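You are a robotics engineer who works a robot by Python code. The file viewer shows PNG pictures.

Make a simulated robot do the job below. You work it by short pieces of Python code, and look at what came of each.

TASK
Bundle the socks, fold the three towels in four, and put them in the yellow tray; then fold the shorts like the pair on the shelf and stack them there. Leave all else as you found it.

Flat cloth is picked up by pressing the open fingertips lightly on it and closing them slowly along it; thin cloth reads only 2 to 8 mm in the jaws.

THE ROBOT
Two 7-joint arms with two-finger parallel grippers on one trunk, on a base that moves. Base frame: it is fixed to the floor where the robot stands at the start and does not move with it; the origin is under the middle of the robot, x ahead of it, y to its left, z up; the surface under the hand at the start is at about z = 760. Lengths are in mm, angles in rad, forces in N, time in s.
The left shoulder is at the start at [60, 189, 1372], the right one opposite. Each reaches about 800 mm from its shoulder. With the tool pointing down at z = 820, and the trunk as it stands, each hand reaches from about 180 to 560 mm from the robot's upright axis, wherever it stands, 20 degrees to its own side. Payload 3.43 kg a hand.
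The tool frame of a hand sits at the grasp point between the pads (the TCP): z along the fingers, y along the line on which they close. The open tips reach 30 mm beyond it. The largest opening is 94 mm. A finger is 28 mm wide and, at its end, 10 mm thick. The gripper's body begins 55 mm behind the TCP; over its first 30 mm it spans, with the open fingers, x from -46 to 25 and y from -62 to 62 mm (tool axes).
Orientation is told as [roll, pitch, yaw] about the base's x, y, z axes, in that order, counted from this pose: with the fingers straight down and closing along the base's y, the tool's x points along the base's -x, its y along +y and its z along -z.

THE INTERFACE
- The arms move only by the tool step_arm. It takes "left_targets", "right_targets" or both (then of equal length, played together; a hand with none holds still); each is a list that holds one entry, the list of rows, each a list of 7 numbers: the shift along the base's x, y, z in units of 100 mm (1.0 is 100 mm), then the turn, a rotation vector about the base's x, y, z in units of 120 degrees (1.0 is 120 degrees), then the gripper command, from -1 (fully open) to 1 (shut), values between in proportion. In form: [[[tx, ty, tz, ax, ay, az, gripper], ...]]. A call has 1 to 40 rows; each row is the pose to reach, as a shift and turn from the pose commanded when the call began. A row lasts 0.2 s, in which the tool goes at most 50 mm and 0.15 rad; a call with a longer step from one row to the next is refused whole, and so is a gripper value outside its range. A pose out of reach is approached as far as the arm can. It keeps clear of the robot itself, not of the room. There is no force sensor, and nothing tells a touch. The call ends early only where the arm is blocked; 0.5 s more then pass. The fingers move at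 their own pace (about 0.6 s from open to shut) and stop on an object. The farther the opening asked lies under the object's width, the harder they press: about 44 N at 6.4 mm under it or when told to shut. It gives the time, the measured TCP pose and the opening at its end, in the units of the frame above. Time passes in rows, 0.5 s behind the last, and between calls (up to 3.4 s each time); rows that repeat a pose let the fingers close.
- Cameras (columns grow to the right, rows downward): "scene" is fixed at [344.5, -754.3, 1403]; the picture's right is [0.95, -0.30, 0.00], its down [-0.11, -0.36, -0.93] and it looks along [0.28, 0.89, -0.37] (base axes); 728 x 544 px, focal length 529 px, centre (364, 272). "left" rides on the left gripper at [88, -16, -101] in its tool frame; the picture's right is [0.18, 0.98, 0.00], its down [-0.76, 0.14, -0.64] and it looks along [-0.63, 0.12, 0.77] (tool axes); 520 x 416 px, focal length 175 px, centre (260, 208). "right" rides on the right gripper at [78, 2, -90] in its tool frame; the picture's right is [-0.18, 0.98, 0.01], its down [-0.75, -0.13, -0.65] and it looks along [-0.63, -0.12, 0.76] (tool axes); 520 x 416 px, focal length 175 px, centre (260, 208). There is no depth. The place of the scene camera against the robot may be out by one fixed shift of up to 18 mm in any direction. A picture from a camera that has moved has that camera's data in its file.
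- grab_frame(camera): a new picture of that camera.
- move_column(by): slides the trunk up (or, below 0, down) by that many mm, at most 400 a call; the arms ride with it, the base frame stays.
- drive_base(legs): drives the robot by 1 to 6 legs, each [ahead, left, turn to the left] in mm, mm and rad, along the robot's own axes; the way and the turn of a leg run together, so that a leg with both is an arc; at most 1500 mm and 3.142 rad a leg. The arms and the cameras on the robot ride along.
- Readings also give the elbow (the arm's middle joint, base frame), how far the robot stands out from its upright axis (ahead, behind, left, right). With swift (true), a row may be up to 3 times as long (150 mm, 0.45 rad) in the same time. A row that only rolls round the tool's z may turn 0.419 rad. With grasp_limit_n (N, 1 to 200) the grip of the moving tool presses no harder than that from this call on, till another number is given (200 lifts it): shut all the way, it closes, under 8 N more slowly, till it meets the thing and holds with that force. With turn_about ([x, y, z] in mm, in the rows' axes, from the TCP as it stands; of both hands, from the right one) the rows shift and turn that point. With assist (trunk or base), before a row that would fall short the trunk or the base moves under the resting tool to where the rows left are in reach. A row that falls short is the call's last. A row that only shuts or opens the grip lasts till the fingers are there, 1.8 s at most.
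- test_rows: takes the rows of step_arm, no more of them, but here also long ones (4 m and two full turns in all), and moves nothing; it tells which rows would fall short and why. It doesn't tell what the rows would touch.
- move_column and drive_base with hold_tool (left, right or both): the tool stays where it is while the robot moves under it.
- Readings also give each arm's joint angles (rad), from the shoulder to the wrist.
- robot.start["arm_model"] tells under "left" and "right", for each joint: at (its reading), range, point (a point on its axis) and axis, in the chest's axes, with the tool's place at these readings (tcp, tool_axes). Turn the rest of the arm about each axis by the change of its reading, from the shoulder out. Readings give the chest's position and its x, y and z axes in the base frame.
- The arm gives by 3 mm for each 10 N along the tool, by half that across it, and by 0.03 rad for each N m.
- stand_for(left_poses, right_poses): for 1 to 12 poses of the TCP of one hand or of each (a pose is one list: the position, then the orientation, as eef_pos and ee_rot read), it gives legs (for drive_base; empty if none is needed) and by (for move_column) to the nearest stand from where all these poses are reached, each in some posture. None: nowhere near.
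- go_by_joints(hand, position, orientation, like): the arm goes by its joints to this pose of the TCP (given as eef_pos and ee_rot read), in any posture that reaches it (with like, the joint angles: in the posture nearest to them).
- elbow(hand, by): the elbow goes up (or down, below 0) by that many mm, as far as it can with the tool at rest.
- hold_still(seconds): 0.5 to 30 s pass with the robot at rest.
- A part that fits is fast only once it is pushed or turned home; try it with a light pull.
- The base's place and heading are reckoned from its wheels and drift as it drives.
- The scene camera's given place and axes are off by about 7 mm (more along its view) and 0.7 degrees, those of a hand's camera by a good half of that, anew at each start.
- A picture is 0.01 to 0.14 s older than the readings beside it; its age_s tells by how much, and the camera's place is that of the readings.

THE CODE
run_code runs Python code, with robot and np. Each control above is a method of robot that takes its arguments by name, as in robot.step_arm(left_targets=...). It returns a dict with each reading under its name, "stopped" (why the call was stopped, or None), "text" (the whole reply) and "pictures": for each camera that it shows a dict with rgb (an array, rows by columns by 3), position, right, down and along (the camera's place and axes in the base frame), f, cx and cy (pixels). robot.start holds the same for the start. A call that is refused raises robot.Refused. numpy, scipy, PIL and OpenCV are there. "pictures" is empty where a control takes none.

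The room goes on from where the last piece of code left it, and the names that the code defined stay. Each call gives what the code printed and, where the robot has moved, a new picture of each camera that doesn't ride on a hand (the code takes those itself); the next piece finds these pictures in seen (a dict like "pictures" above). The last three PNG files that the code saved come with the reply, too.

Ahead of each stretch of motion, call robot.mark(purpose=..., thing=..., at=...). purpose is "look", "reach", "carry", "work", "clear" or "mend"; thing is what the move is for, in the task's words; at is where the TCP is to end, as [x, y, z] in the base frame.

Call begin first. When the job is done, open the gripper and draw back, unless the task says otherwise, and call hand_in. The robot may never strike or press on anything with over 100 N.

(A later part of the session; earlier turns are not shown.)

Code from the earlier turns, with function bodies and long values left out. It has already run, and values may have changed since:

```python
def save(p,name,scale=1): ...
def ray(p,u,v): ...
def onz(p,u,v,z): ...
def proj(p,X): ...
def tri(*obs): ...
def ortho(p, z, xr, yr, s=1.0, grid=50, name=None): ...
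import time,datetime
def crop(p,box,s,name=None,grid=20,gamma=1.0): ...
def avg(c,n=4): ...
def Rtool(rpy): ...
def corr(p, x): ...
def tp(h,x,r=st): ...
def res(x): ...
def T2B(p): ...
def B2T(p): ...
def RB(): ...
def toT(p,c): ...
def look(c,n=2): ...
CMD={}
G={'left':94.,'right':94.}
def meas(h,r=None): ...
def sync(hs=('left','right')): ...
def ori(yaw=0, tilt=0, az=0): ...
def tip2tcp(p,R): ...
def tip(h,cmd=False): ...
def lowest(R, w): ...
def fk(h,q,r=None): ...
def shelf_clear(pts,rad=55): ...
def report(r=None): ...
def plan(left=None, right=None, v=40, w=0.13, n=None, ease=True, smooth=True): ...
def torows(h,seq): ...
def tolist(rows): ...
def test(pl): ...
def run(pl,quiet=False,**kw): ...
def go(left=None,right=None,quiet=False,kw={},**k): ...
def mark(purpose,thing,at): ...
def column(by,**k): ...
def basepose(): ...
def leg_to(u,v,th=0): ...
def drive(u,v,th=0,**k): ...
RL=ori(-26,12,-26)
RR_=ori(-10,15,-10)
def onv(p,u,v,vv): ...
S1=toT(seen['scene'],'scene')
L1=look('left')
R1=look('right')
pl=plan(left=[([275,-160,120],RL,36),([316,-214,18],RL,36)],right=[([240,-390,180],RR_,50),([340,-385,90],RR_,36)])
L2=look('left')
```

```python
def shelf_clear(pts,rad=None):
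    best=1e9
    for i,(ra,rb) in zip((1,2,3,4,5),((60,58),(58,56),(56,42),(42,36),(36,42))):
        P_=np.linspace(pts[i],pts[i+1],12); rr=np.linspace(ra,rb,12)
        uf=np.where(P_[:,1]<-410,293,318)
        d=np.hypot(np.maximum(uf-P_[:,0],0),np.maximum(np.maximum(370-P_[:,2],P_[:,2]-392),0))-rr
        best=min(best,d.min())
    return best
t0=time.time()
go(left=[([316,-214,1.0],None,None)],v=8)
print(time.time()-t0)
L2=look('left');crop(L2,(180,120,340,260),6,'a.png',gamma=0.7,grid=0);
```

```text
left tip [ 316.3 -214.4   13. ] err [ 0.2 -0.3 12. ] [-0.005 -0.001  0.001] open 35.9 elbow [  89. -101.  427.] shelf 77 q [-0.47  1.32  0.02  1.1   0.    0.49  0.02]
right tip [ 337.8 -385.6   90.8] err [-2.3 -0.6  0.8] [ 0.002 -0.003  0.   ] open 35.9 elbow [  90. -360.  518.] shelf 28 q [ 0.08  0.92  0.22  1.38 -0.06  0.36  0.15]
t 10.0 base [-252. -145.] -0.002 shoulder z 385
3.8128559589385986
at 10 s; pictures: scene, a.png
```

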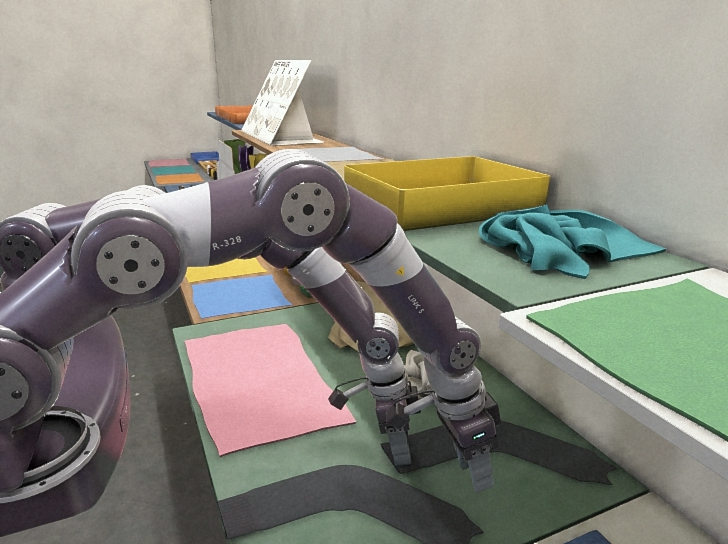

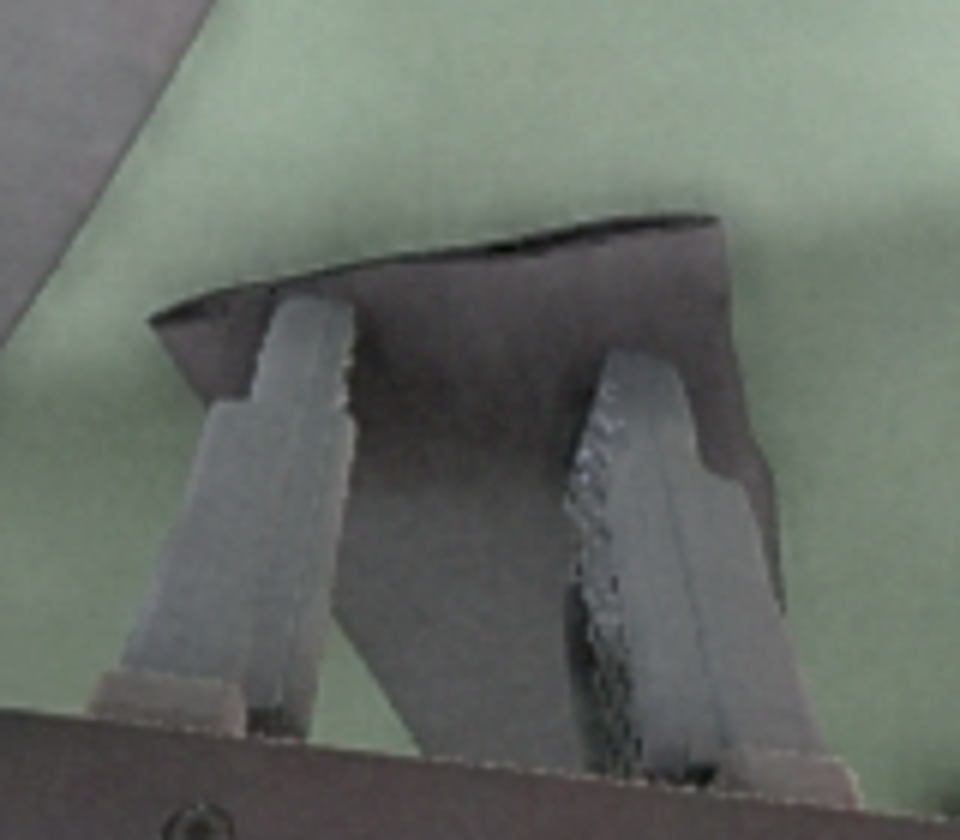

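```python
def hold(h,n=1): return [(CMD[h][0],CMD[h][1],G[h])]*n
def grip_rows(h,to,step=7,dz=0):
    n=max(1,int(np.ceil(abs(G[h]-to)/step))); gs=np.linspace(G[h],to,n+1)[1:]
    return [(CMD[h][0]+np.array([0,0,dz*(i+1)/n]),CMD[h][1],g) for i,g in enumerate(gs)]
go(left=[([316,-214,10.8],None,None)],v=10,ease=False)
run({'left':grip_rows('left',0,6)})
L2=look('left');crop(L2,(180,120,340,260),6,'a.png',gamma=0.7,grid=0);
```

```text
left tip [ 316.3 -214.2   13.5] err [ 0.3 -0.2  2.7] [-0.002  0.     0.002] open 35.9 elbow [  92. -102.  429.] shelf 75 q [-0.47  1.31  0.02  1.11 -0.    0.49  0.02]
right tip [ 339.3 -385.8   90.6] err [-0.7 -0.8  0.6] [ 0.002 -0.001  0.   ] open 35.9 elbow [  92. -360.  519.] shelf 26 q [ 0.08  0.91  0.22  1.39 -0.06  0.36  0.15]
t 10.7 base [-252. -145.] -0.002 shoulder z 384
left tip [ 315.9 -214.4   13.6] err [-0.2 -0.3  2.8] [-0.003 -0.002  0.001] open 3.1 elbow [  92. -101.  430.] shelf 75 q [-0.47  1.31  0.02  1.12 -0.    0.48  0.02]
right tip [ 339.  -385.8   90.5] err [-1.  -0.9  0.5] [ 0.002 -0.001  0.   ] open 35.9 elbow [  92. -360.  519.] shelf 27 q [ 0.08  0.91  0.22  1.39 -0.06  0.36  0.15]
t 13.1 base [-252. -145.] -0.002 shoulder z 384
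at 13 s; pictures: scene, a.png
```

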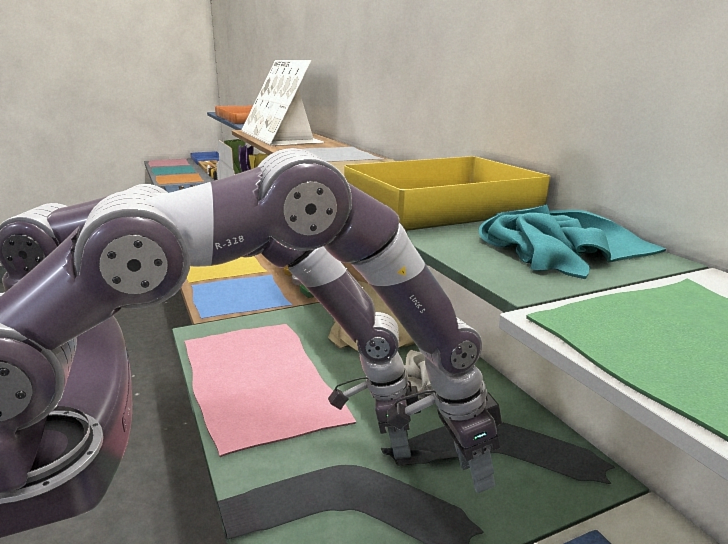

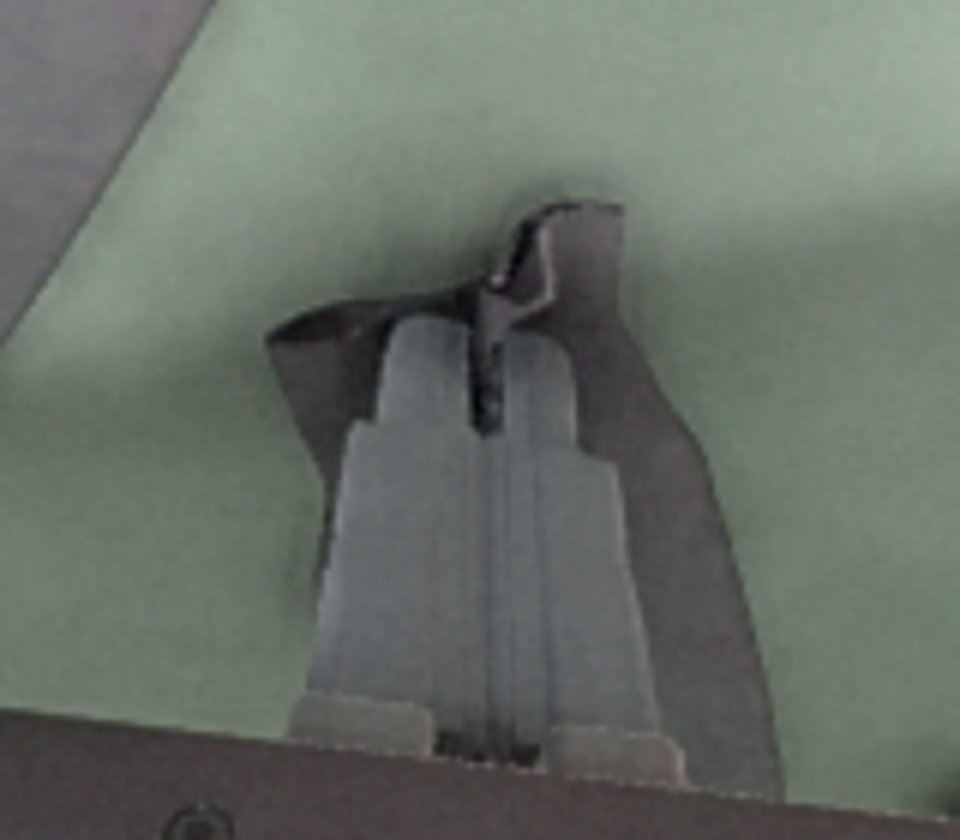

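```python
mark('carry','far sock',[150,-222,80])
RR_=ori(-10,18,-10)
pl=plan(left=[([303,-215,42],None,None),([150,-222,50],ori(-26,5,-26),None)],right=[([350,-380,80],None,None),([395,-340,55],RR_,None)],v=[15,25])
run(pl)
R2=look('right');save(R2,'a.png',2)
S2=look('scene');ortho(S2,3,(-50,660),(-480,-50),1.4,name='b.png');ortho(R2,3,(100,660),(-480,-50),1.4,name='c.png');
```

```text
left tip [ 149.6 -222.    50.9] err [-0.5 -0.1  0.9] [ 0.003 -0.003  0.003] open 3.1 elbow [  28. -133.  526.] shelf 168 q [-0.68  0.87  0.23  1.67 -0.09  0.28  0.31]
right tip [ 394.  -341.1   55.2] err [-0.9 -1.1  0.3] [ 0.002  0.002 -0.003] open 35.9 elbow [ 116. -331.  461.] shelf 19 q [-0.02  1.14  0.16  1.13 -0.14  0.41  0.31]
t 15.6 base [-252. -145.] -0.002 shoulder z 384
at 17 s; pictures: scene, a.png, b.png, c.png
```

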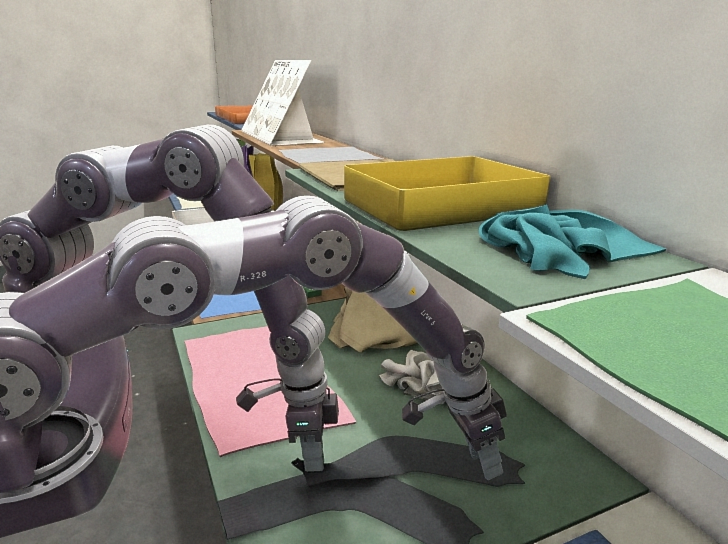

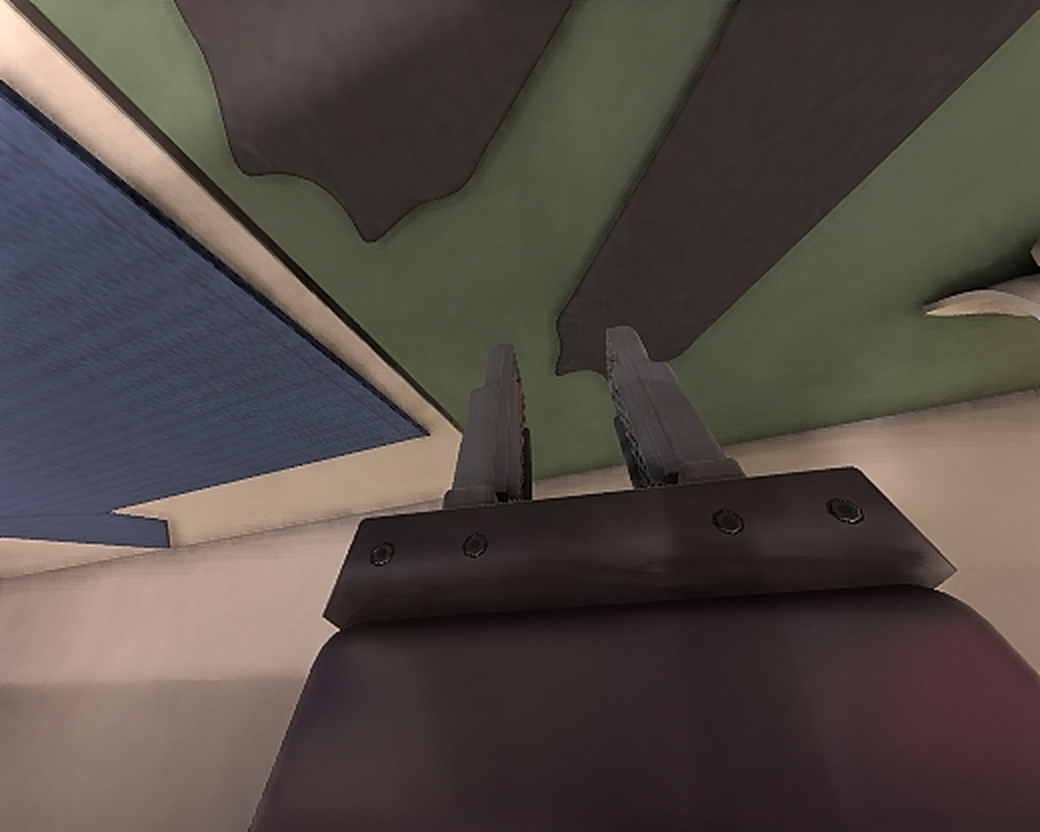

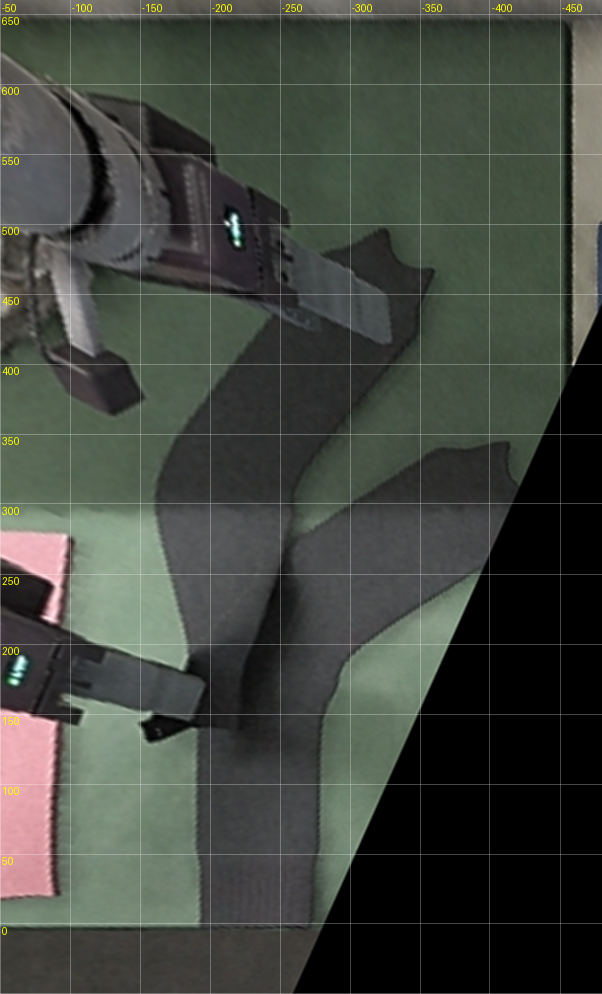

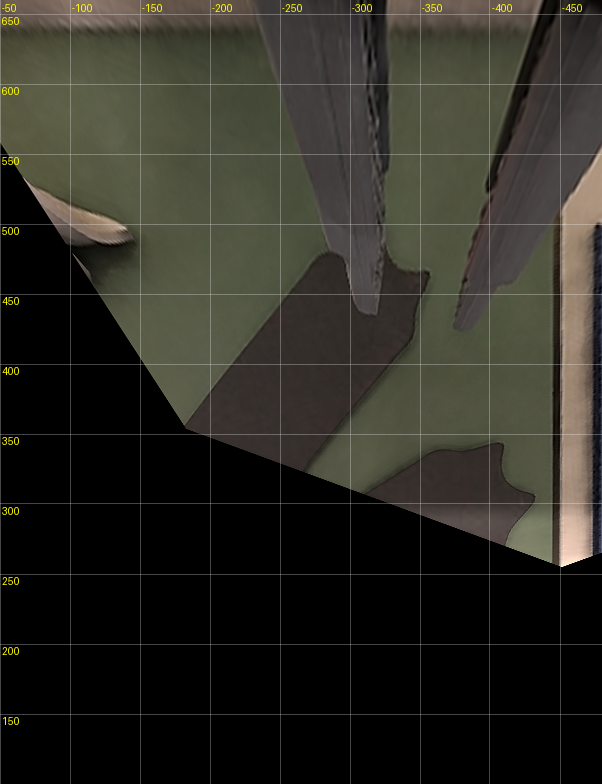

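```python
def settle_press(hs,lo=1.8,hi=6.5,aim=3.2,maxn=4):
    for it in range(maxn):
        K={}
        for h in hs:
            e=(meas(h)[0]-CMD[h][0])[2]
            if e<lo: K[h]=[(tip(h,True)-[0,0,3.0],None,None)]
            elif e>hi: K[h]=[(tip(h,True)+[0,0,e-aim],None,None)]
        if not K: break
        go(**K,ease=False,v=10,quiet=True)
    print('pressed:',{h:(round(tip(h)[2],1),round((meas(h)[0]-CMD[h][0])[2],1)) for h in hs})
def close(hs,step=6,to=0):
    rows={h:grip_rows(h,to,step) for h in hs}; n=max(len(v) for v in rows.values())
    run({h:v+[v[-1]]*(n-len(v)) for h,v in rows.items()})
mark('reach','foot of the far sock',[420,-296,40])
RR_=ori(-25,22,-25)
pl=plan(right=[([426,-303,32],RR_,None),([431,-300,12],None,None)],v=[25,10])
r=test(pl)
if r['every row is in reach']:
    run(pl); settle_press(['right']); close(['right'])
R2=look('right');save(R2,'a.png',2)
```

```text
6 rows: every row is in reach
at 17 s; pictures: scene, a.png
```

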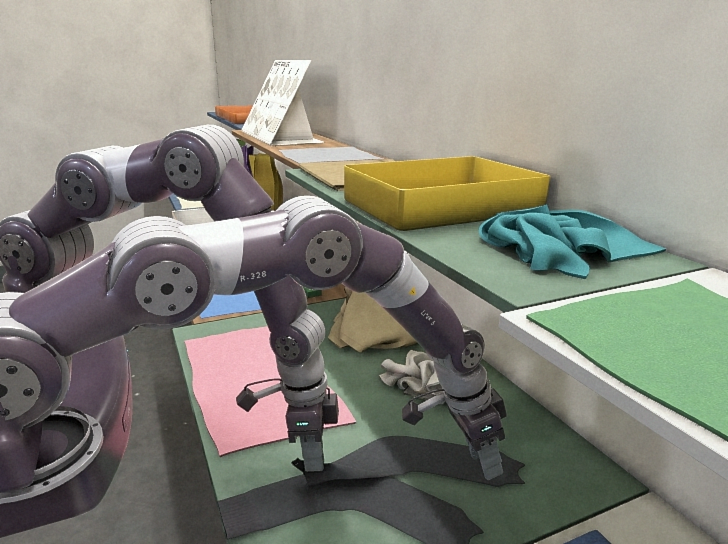

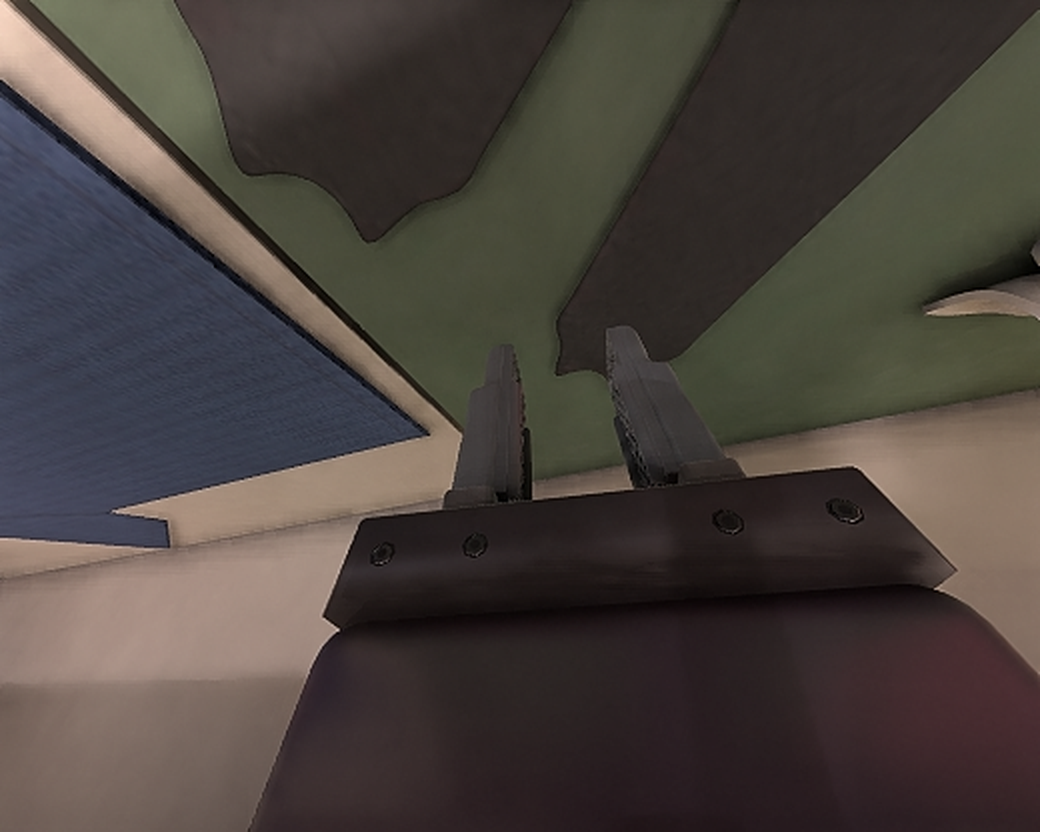

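```python
print(repr(r['every row is in reach']))
def ok(pl): return 'every row is in reach' in test(pl)['text']
run(pl); settle_press(['right']); close(['right'])
R2=look('right');save(R2,'a.png',2)
```

```text
''
left tip [ 149.9 -221.9   51. ] err [-0.2 -0.   1. ] [ 0.003 -0.003  0.003] open 3.1 elbow [  28. -133.  526.] shelf 168 q [-0.68  0.87  0.23  1.67 -0.09  0.28  0.31]
right tip [ 430.4 -300.8   13. ] err [-0.5 -0.8  1. ] [-0.001  0.003  0.001] open 35.9 elbow [ 125. -293.  385.] shelf 42 q [-0.13  1.42  0.08  0.79 -0.39  0.56  0.87]
t 18.4 base [-252. -145.] -0.002 shoulder z 384
pressed: {'right': (np.float64(8.8), np.float64(2.8))}
left tip [ 149.8 -221.8   51. ] err [-0.3  0.1  1. ] [ 0.002 -0.003  0.003] open 3.1 elbow [  28. -132.  526.] shelf 168 q [-0.67  0.87  0.23  1.67 -0.09  0.28  0.31]
right tip [ 430.8 -300.1    8.8] err [-0.3 -0.1  2.8] [-0.002 -0.004  0.002] open 2.3 elbow [ 124. -293.  380.] shelf 46 q [-0.14  1.43  0.08  0.78 -0.4   0.55  0.88]
t 22.8 base [-252. -145.] -0.002 shoulder z 384
at 23 s; pictures: scene, a.png
```

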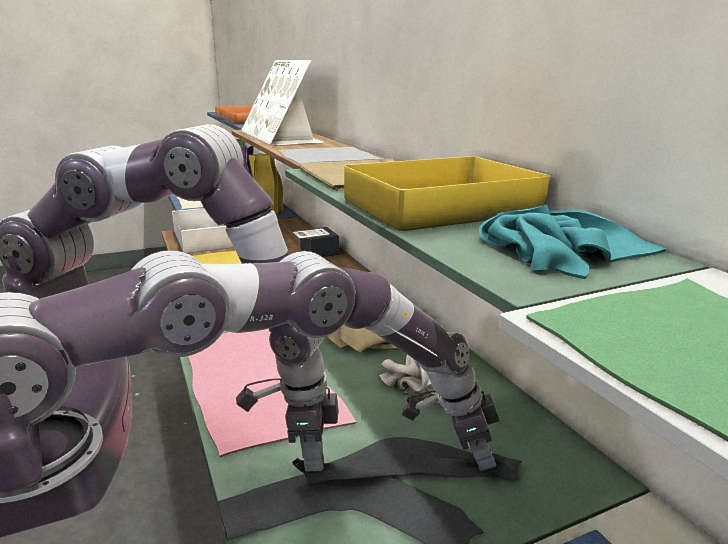

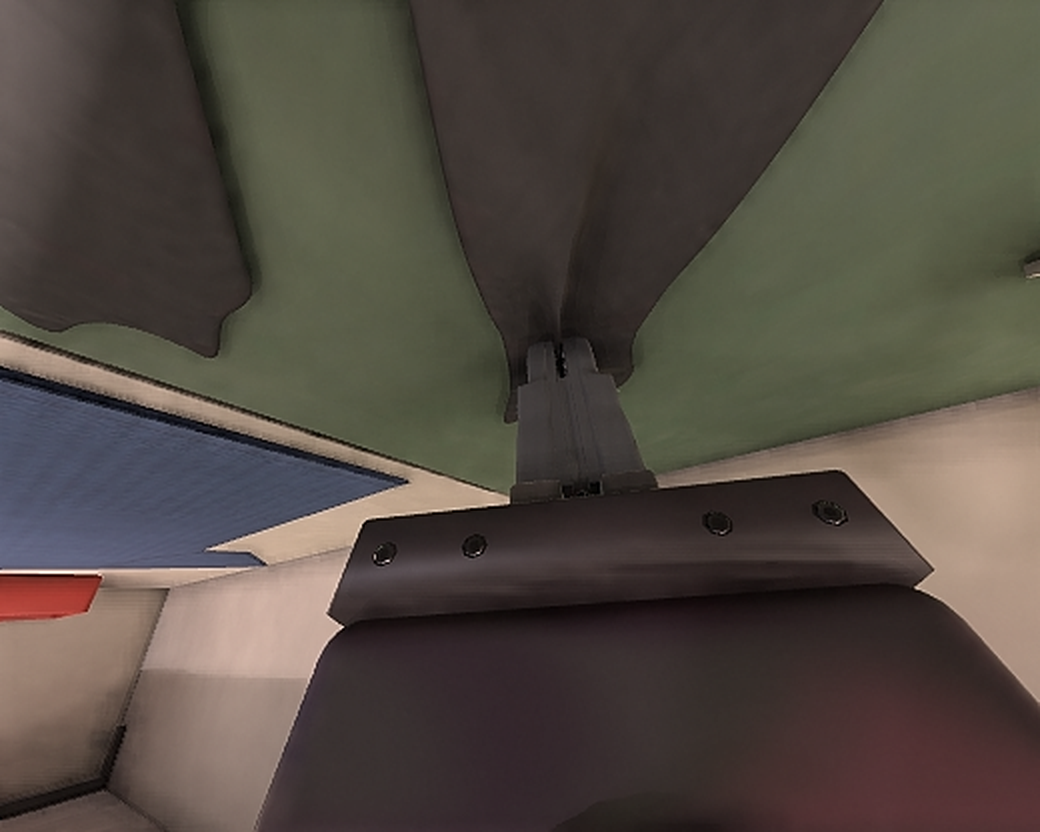

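```python
mark('carry','far sock onto the near sock',[290,-367,45])
pl=plan(left=[([125,-216,72],None,None),([45,-205,62],ori(-26,2,-26),None),([27,-230,19],ori(-26,2,-26),None)],
        right=[([404,-305,62],None,None),([311,-341,58],ori(-42,14,-42),None),([291,-367,14],ori(-42,14,-42),None)],v=[20,25,15])
if ok(pl): run(pl)
R2=look('right');save(R2,'a.png',2)
S2=look('scene');crop(S2,(200,390,560,544),4,'b.png',gamma=0.6,grid=0);L2=look('left');save(L2,'c.png',2)
```

```text
13 rows: every row is in reach
left tip [  27.  -229.7   20. ] err [0.  0.2 1. ] [ 0.004  0.    -0.002] open 3.1 elbow [ -24. -173.  520.] shelf 269 q [-0.91  0.76  0.47  1.78 -0.19  0.1   0.64]
right tip [ 290.3 -368.    14.7] err [-0.8 -1.   0.7] [ 0.    -0.003  0.002] open 2.3 elbow [ 102. -332.  476.] shelf 79 q [-0.01  0.96  0.38  1.37 -0.61  0.29  1.32]
t 26.4 base [-252. -145.] -0.002 shoulder z 384
at 26 s; pictures: scene, a.png, b.png, c.png
```

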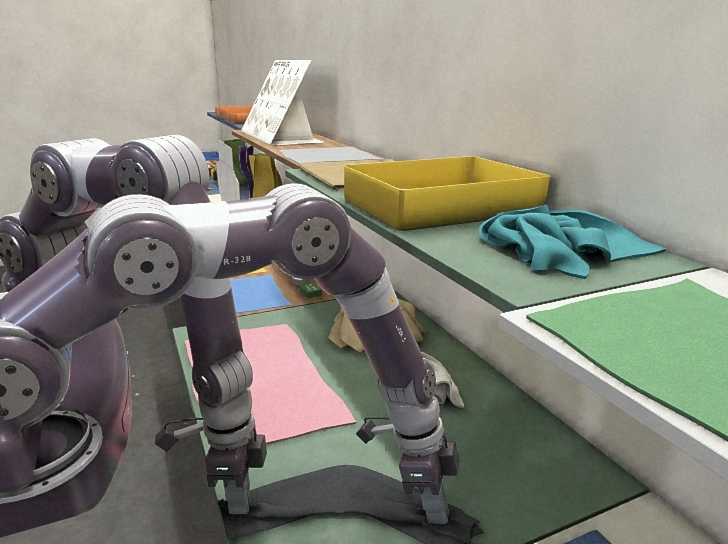

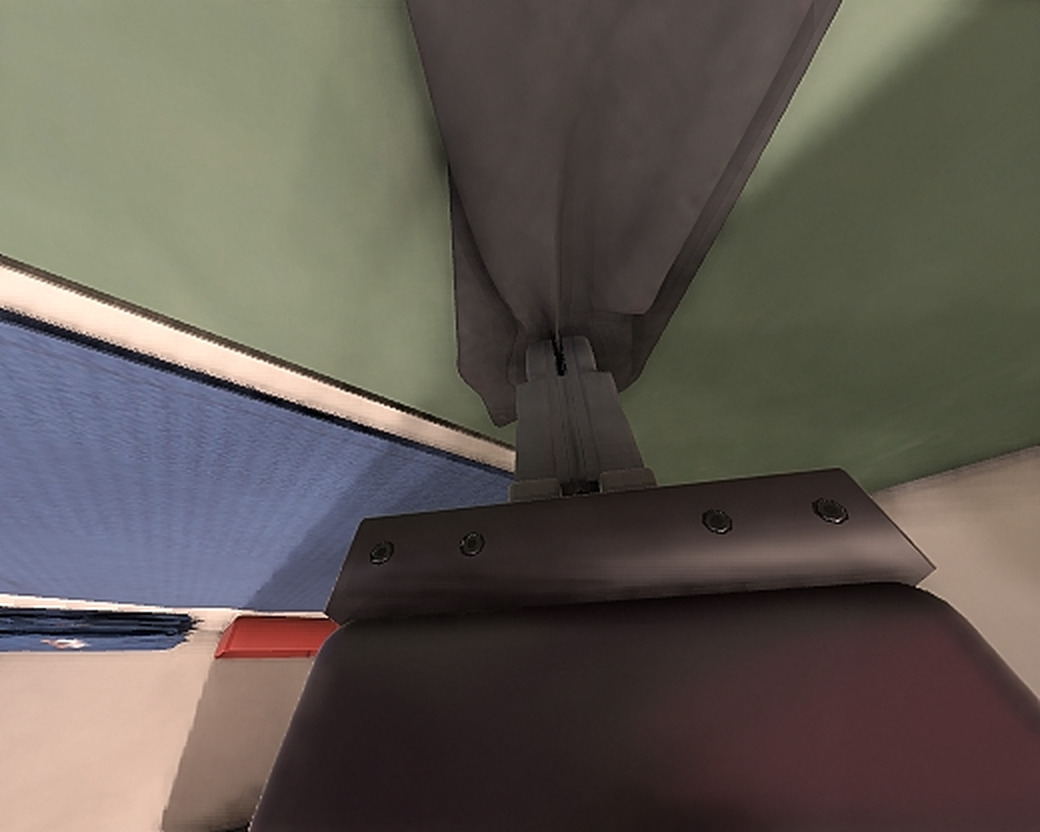

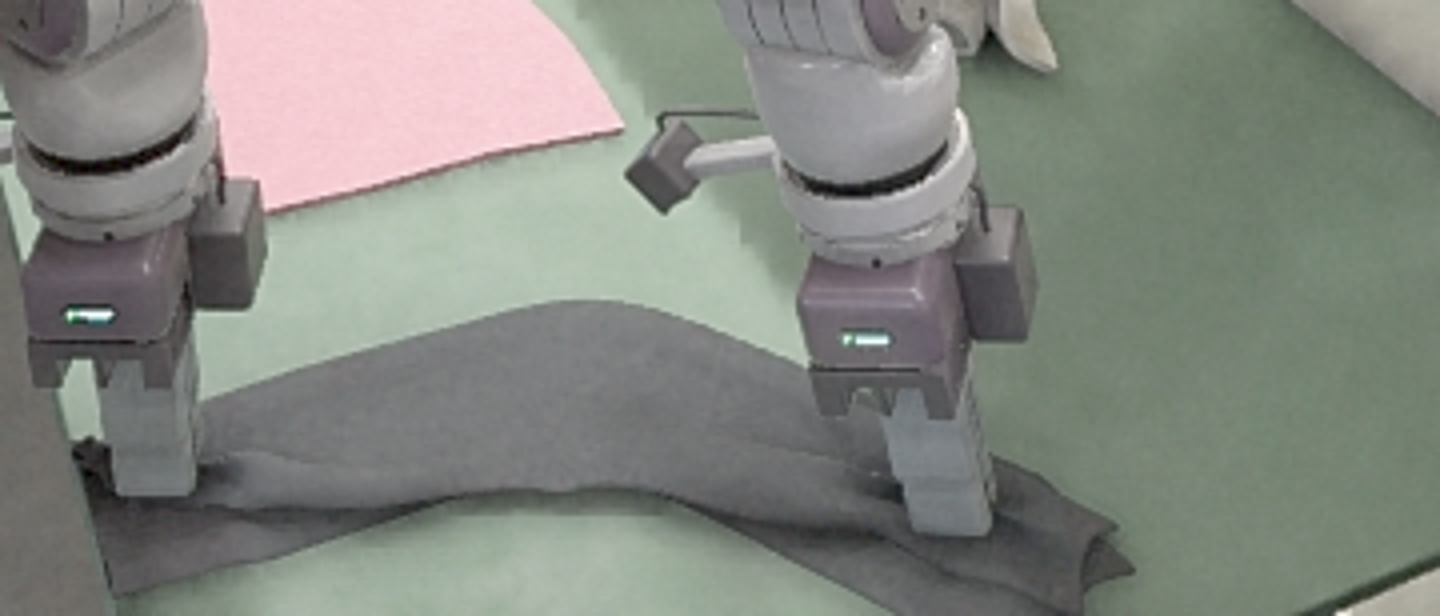

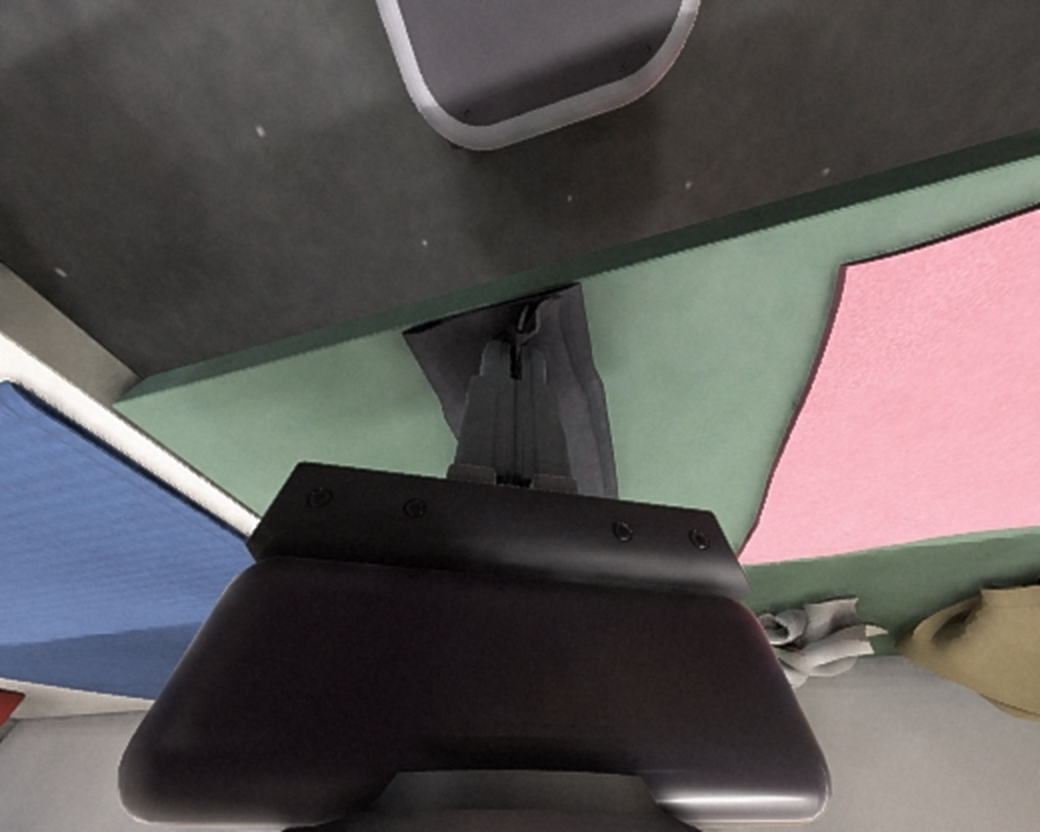

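```python
mark('clear','socks',[305,-392,60])
go(left=[([27,-230,14.5],None,None)],right=[([291,-367,10],None,None)],ease=False,v=10,quiet=True)
close(['left','right'],step=9,to=36)
mark('reach','toes of both socks',[312,-400,60])
RR_=ori(33)
pl=plan(left=[([30,-222,60],None,None),([110,-60,150],ori(-40),None)],right=[([293,-370,42],None,None),([311,-399,36],RR_,None)],v=[25,40],w=0.14)
if ok(pl): run(pl)
R2=look('right');save(R2,'a.png',2)
S2=look('scene');crop(S2,(200,390,560,544),4,'b.png',gamma=0.6,grid=0);ortho(R2,5,(150,400),(-480,-250),3,name='c.png');
```

```text
left tip [  26.6 -229.9   15. ] err [-0.4 -0.1  0.5] [ 0.005 -0.    -0.002] open 36.4 elbow [ -22. -177.  515.] shelf 269 q [-0.91  0.8   0.43  1.8  -0.23  0.08  0.69]
right tip [ 290.4 -367.5   10.2] err [-0.5 -0.6  0.2] [0.002 0.002 0.002] open 35.6 elbow [ 104. -332.  472.] shelf 80 q [-0.01  0.98  0.38  1.36 -0.6   0.29  1.31]
t 29.8 base [-252. -145.] -0.002 shoulder z 384
13 rows: every row is in reach
left tip [109.9 -59.8 149.9] err [-0.1  0.2 -0.1] [ 0.    -0.003  0.003] open 36.4 elbow [ -8. -20. 630.] shelf 172 q [-0.33  0.41  0.28  2.11 -0.    0.33 -0.36]
right tip [ 310.5 -399.6   35.8] err [-0.6 -0.7 -0.2] [ 0.003 -0.001  0.   ] open 35.6 elbow [ 115. -375.  462.] shelf 31 q [ 0.13  1.17  0.09  1.21  0.    0.67 -0.7 ]
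t 33.5 base [-252. -145.] -0.002 shoulder z 385
at 34 s; pictures: scene, a.png, b.png, c.png
```

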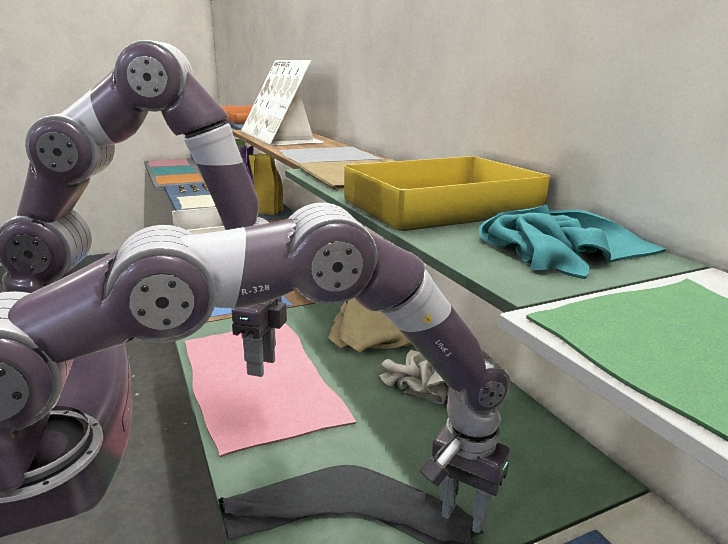

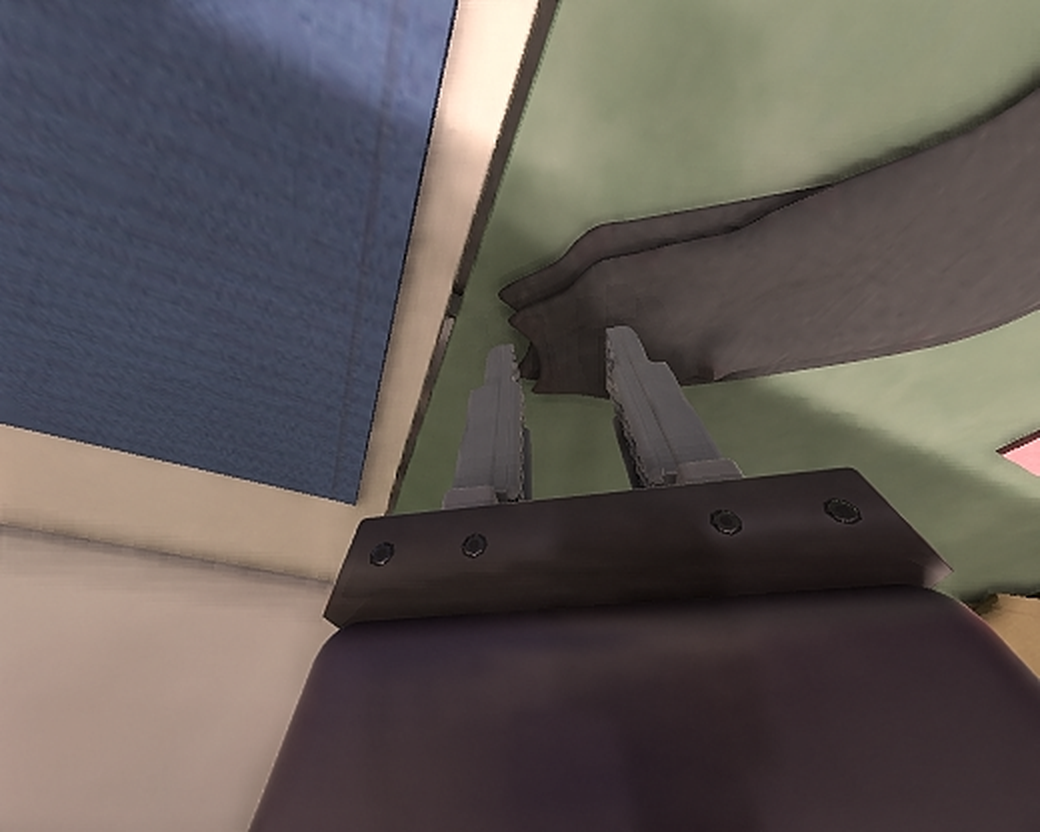

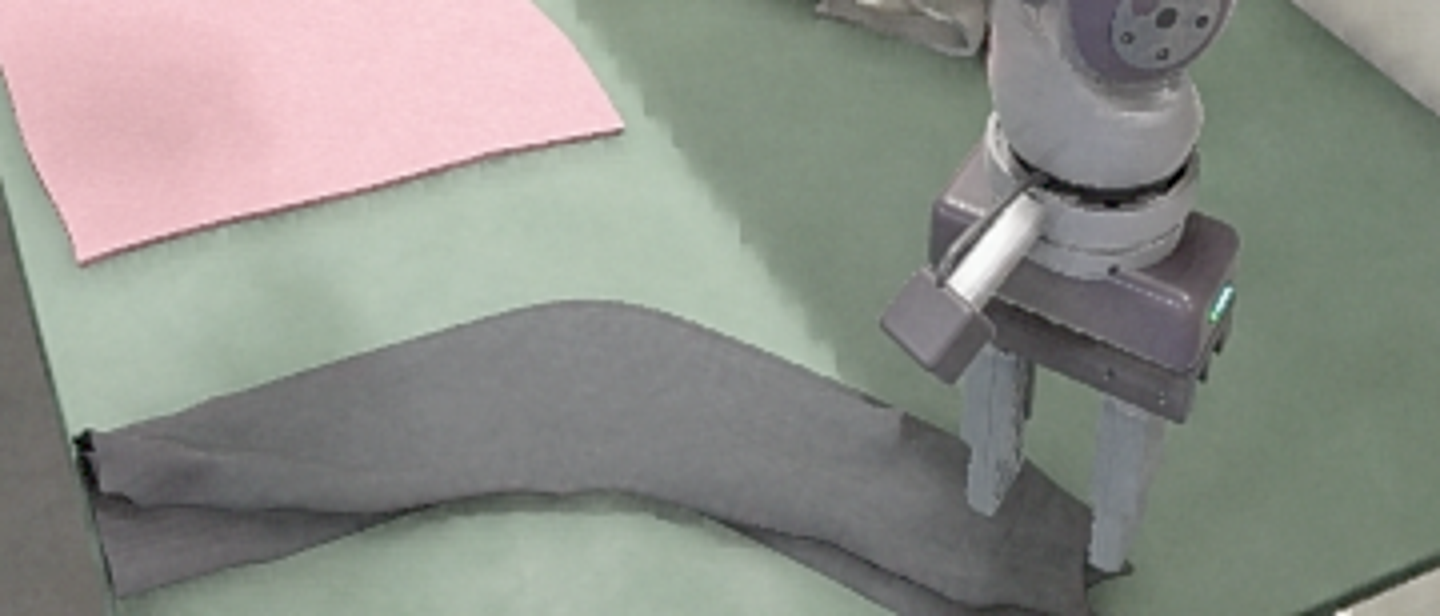

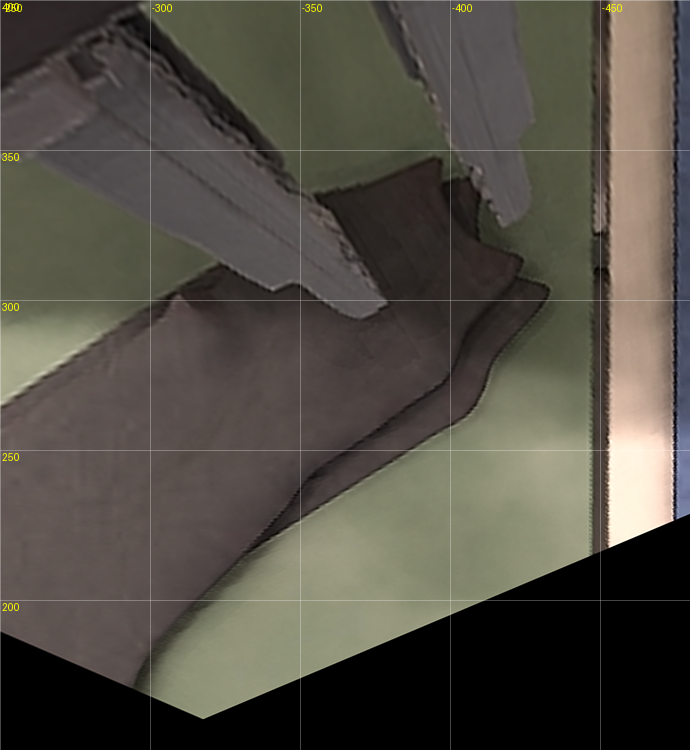

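```python
def grip_rows(h,to,step=7,shift=(0,0,0)):
    n=max(1,int(np.ceil(abs(G[h]-to)/step))); gs=np.linspace(G[h],to,n+1)[1:]
    return [(CMD[h][0]+np.array(shift,float)*(i+1)/n,CMD[h][1],g) for i,g in enumerate(gs)]
def close(hs,step=6,to=0,shift={},quiet=False):
    rows={h:grip_rows(h,to,step,shift.get(h,(0,0,0))) for h in hs}; n=max(len(v) for v in rows.values())
    run({h:v+[v[-1]]*(n-len(v)) for h,v in rows.items()},quiet)
mark('reach','toes of both socks',[304,-386,33])
go(right=[([304,-386,18],None,None),([304,-386,2.0],None,None)],v=[15,10],quiet=True)
settle_press(['right'])
close(['right'],shift={'right':(-6,9,0)})
mark('work','socks',[50,-231,50])
go(right=[([282,-366,50],ori(38),None)],v=20)
R2=look('right');save(R2,'a.png',2)
S2=look('scene');crop(S2,(200,390,560,544),4,'b.png',gamma=0.6,grid=0);
```

```text
pressed: {'right': (np.float64(5.8), np.float64(3.8))}
left tip [110.2 -59.5 150.5] err [0.1 0.5 0.5] [ 0.    -0.003  0.003] open 36.4 elbow [ -9. -20. 630.] shelf 173 q [-0.33  0.41  0.28  2.11 -0.    0.34 -0.36]
right tip [ 299.2 -377.9    6.1] err [ 1.  -0.9  4.1] [-0.001 -0.007  0.001] open 5.7 elbow [ 118. -362.  449.] shelf 50 q [ 0.09  1.19  0.13  1.23 -0.    0.58 -0.66]
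t 36.5 base [-252. -145.] -0.002 shoulder z 385
left tip [110.2 -59.5 150.6] err [0.1 0.5 0.6] [ 0.    -0.003  0.005] open 36.4 elbow [ -8. -20. 630.] shelf 172 q [-0.33  0.41  0.28  2.11 -0.    0.34 -0.36]
right tip [ 281.3 -366.8   50.3] err [-0.7 -0.9  0.3] [ 0.006  0.001 -0.004] open 5.5 elbow [ 104. -356.  495.] shelf 40 q [ 0.07  1.02  0.16  1.38  0.01  0.57 -0.74]
t 37.8 base [-252. -145.] -0.002 shoulder z 385
at 38 s; pictures: scene, a.png, b.png
```

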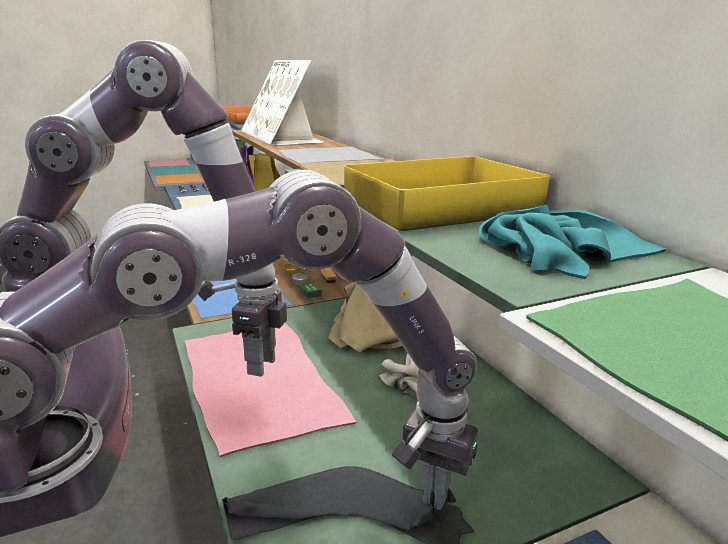

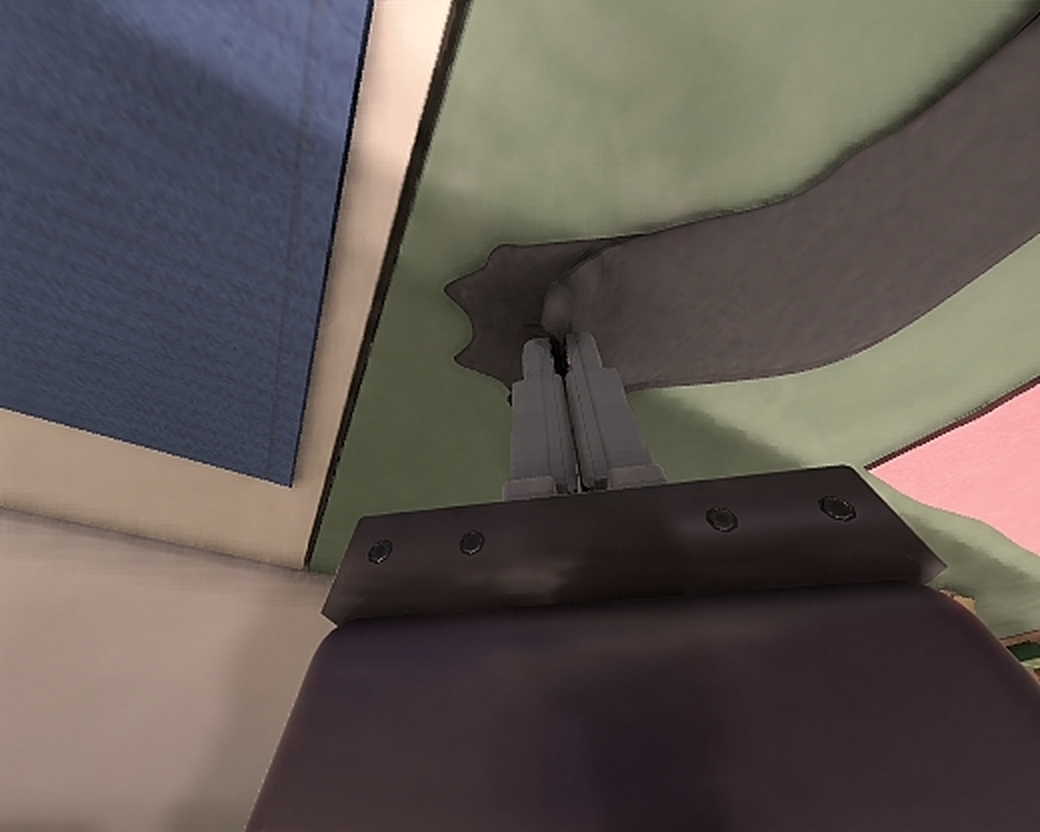

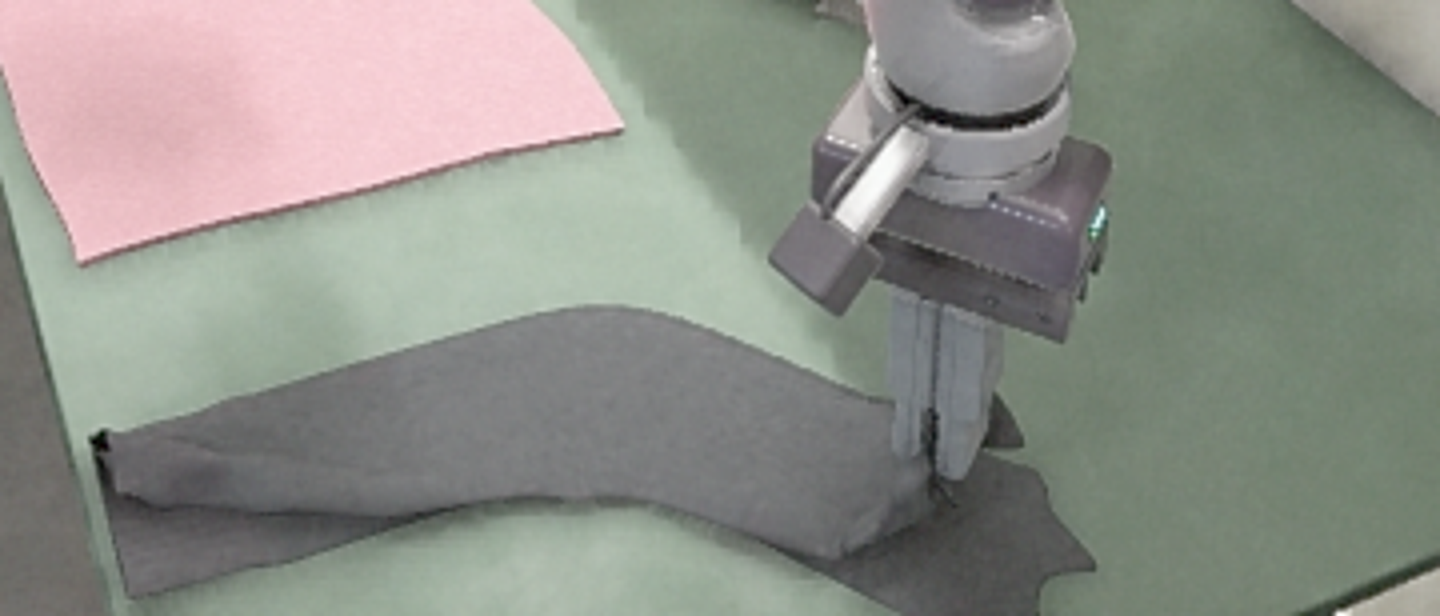

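```python
pl=plan(right=[([245,-325,110],ori(48),None),([180,-268,135],ori(65),None),([105,-240,95],ori(82,8,0),None),([58,-234,22],ori(90,15,0),None)],v=[30,30,28,18])
if ok(pl): run(pl)
R2=look('right');save(R2,'a.png',2)
S2=look('scene');crop(S2,(200,390,560,544),4,'b.png',gamma=0.6,grid=0);L2=look('left');crop(L2,(0,0,260,200),4,'c.png',gamma=0.7,grid=0);
```

```text
16 rows: every row is in reach
left tip [110.3 -59.2 150.6] err [0.2 0.8 0.6] [ 0.    -0.003  0.003] open 36.4 elbow [ -8. -20. 631.] shelf 172 q [-0.33  0.43  0.26  2.12 -0.    0.33 -0.36]
right tip [  56.9 -234.    22.2] err [-1.2 -0.   0.2] [ 0.002 -0.001 -0.001] open 3.6 elbow [ -67. -267.  514.] shelf 297 q [-0.5  -0.12  1.66  1.47 -2.26  0.16  1.18]
t 41.5 base [-252. -145.] -0.002 shoulder z 385
at 42 s; pictures: scene, a.png, b.png, c.png
```

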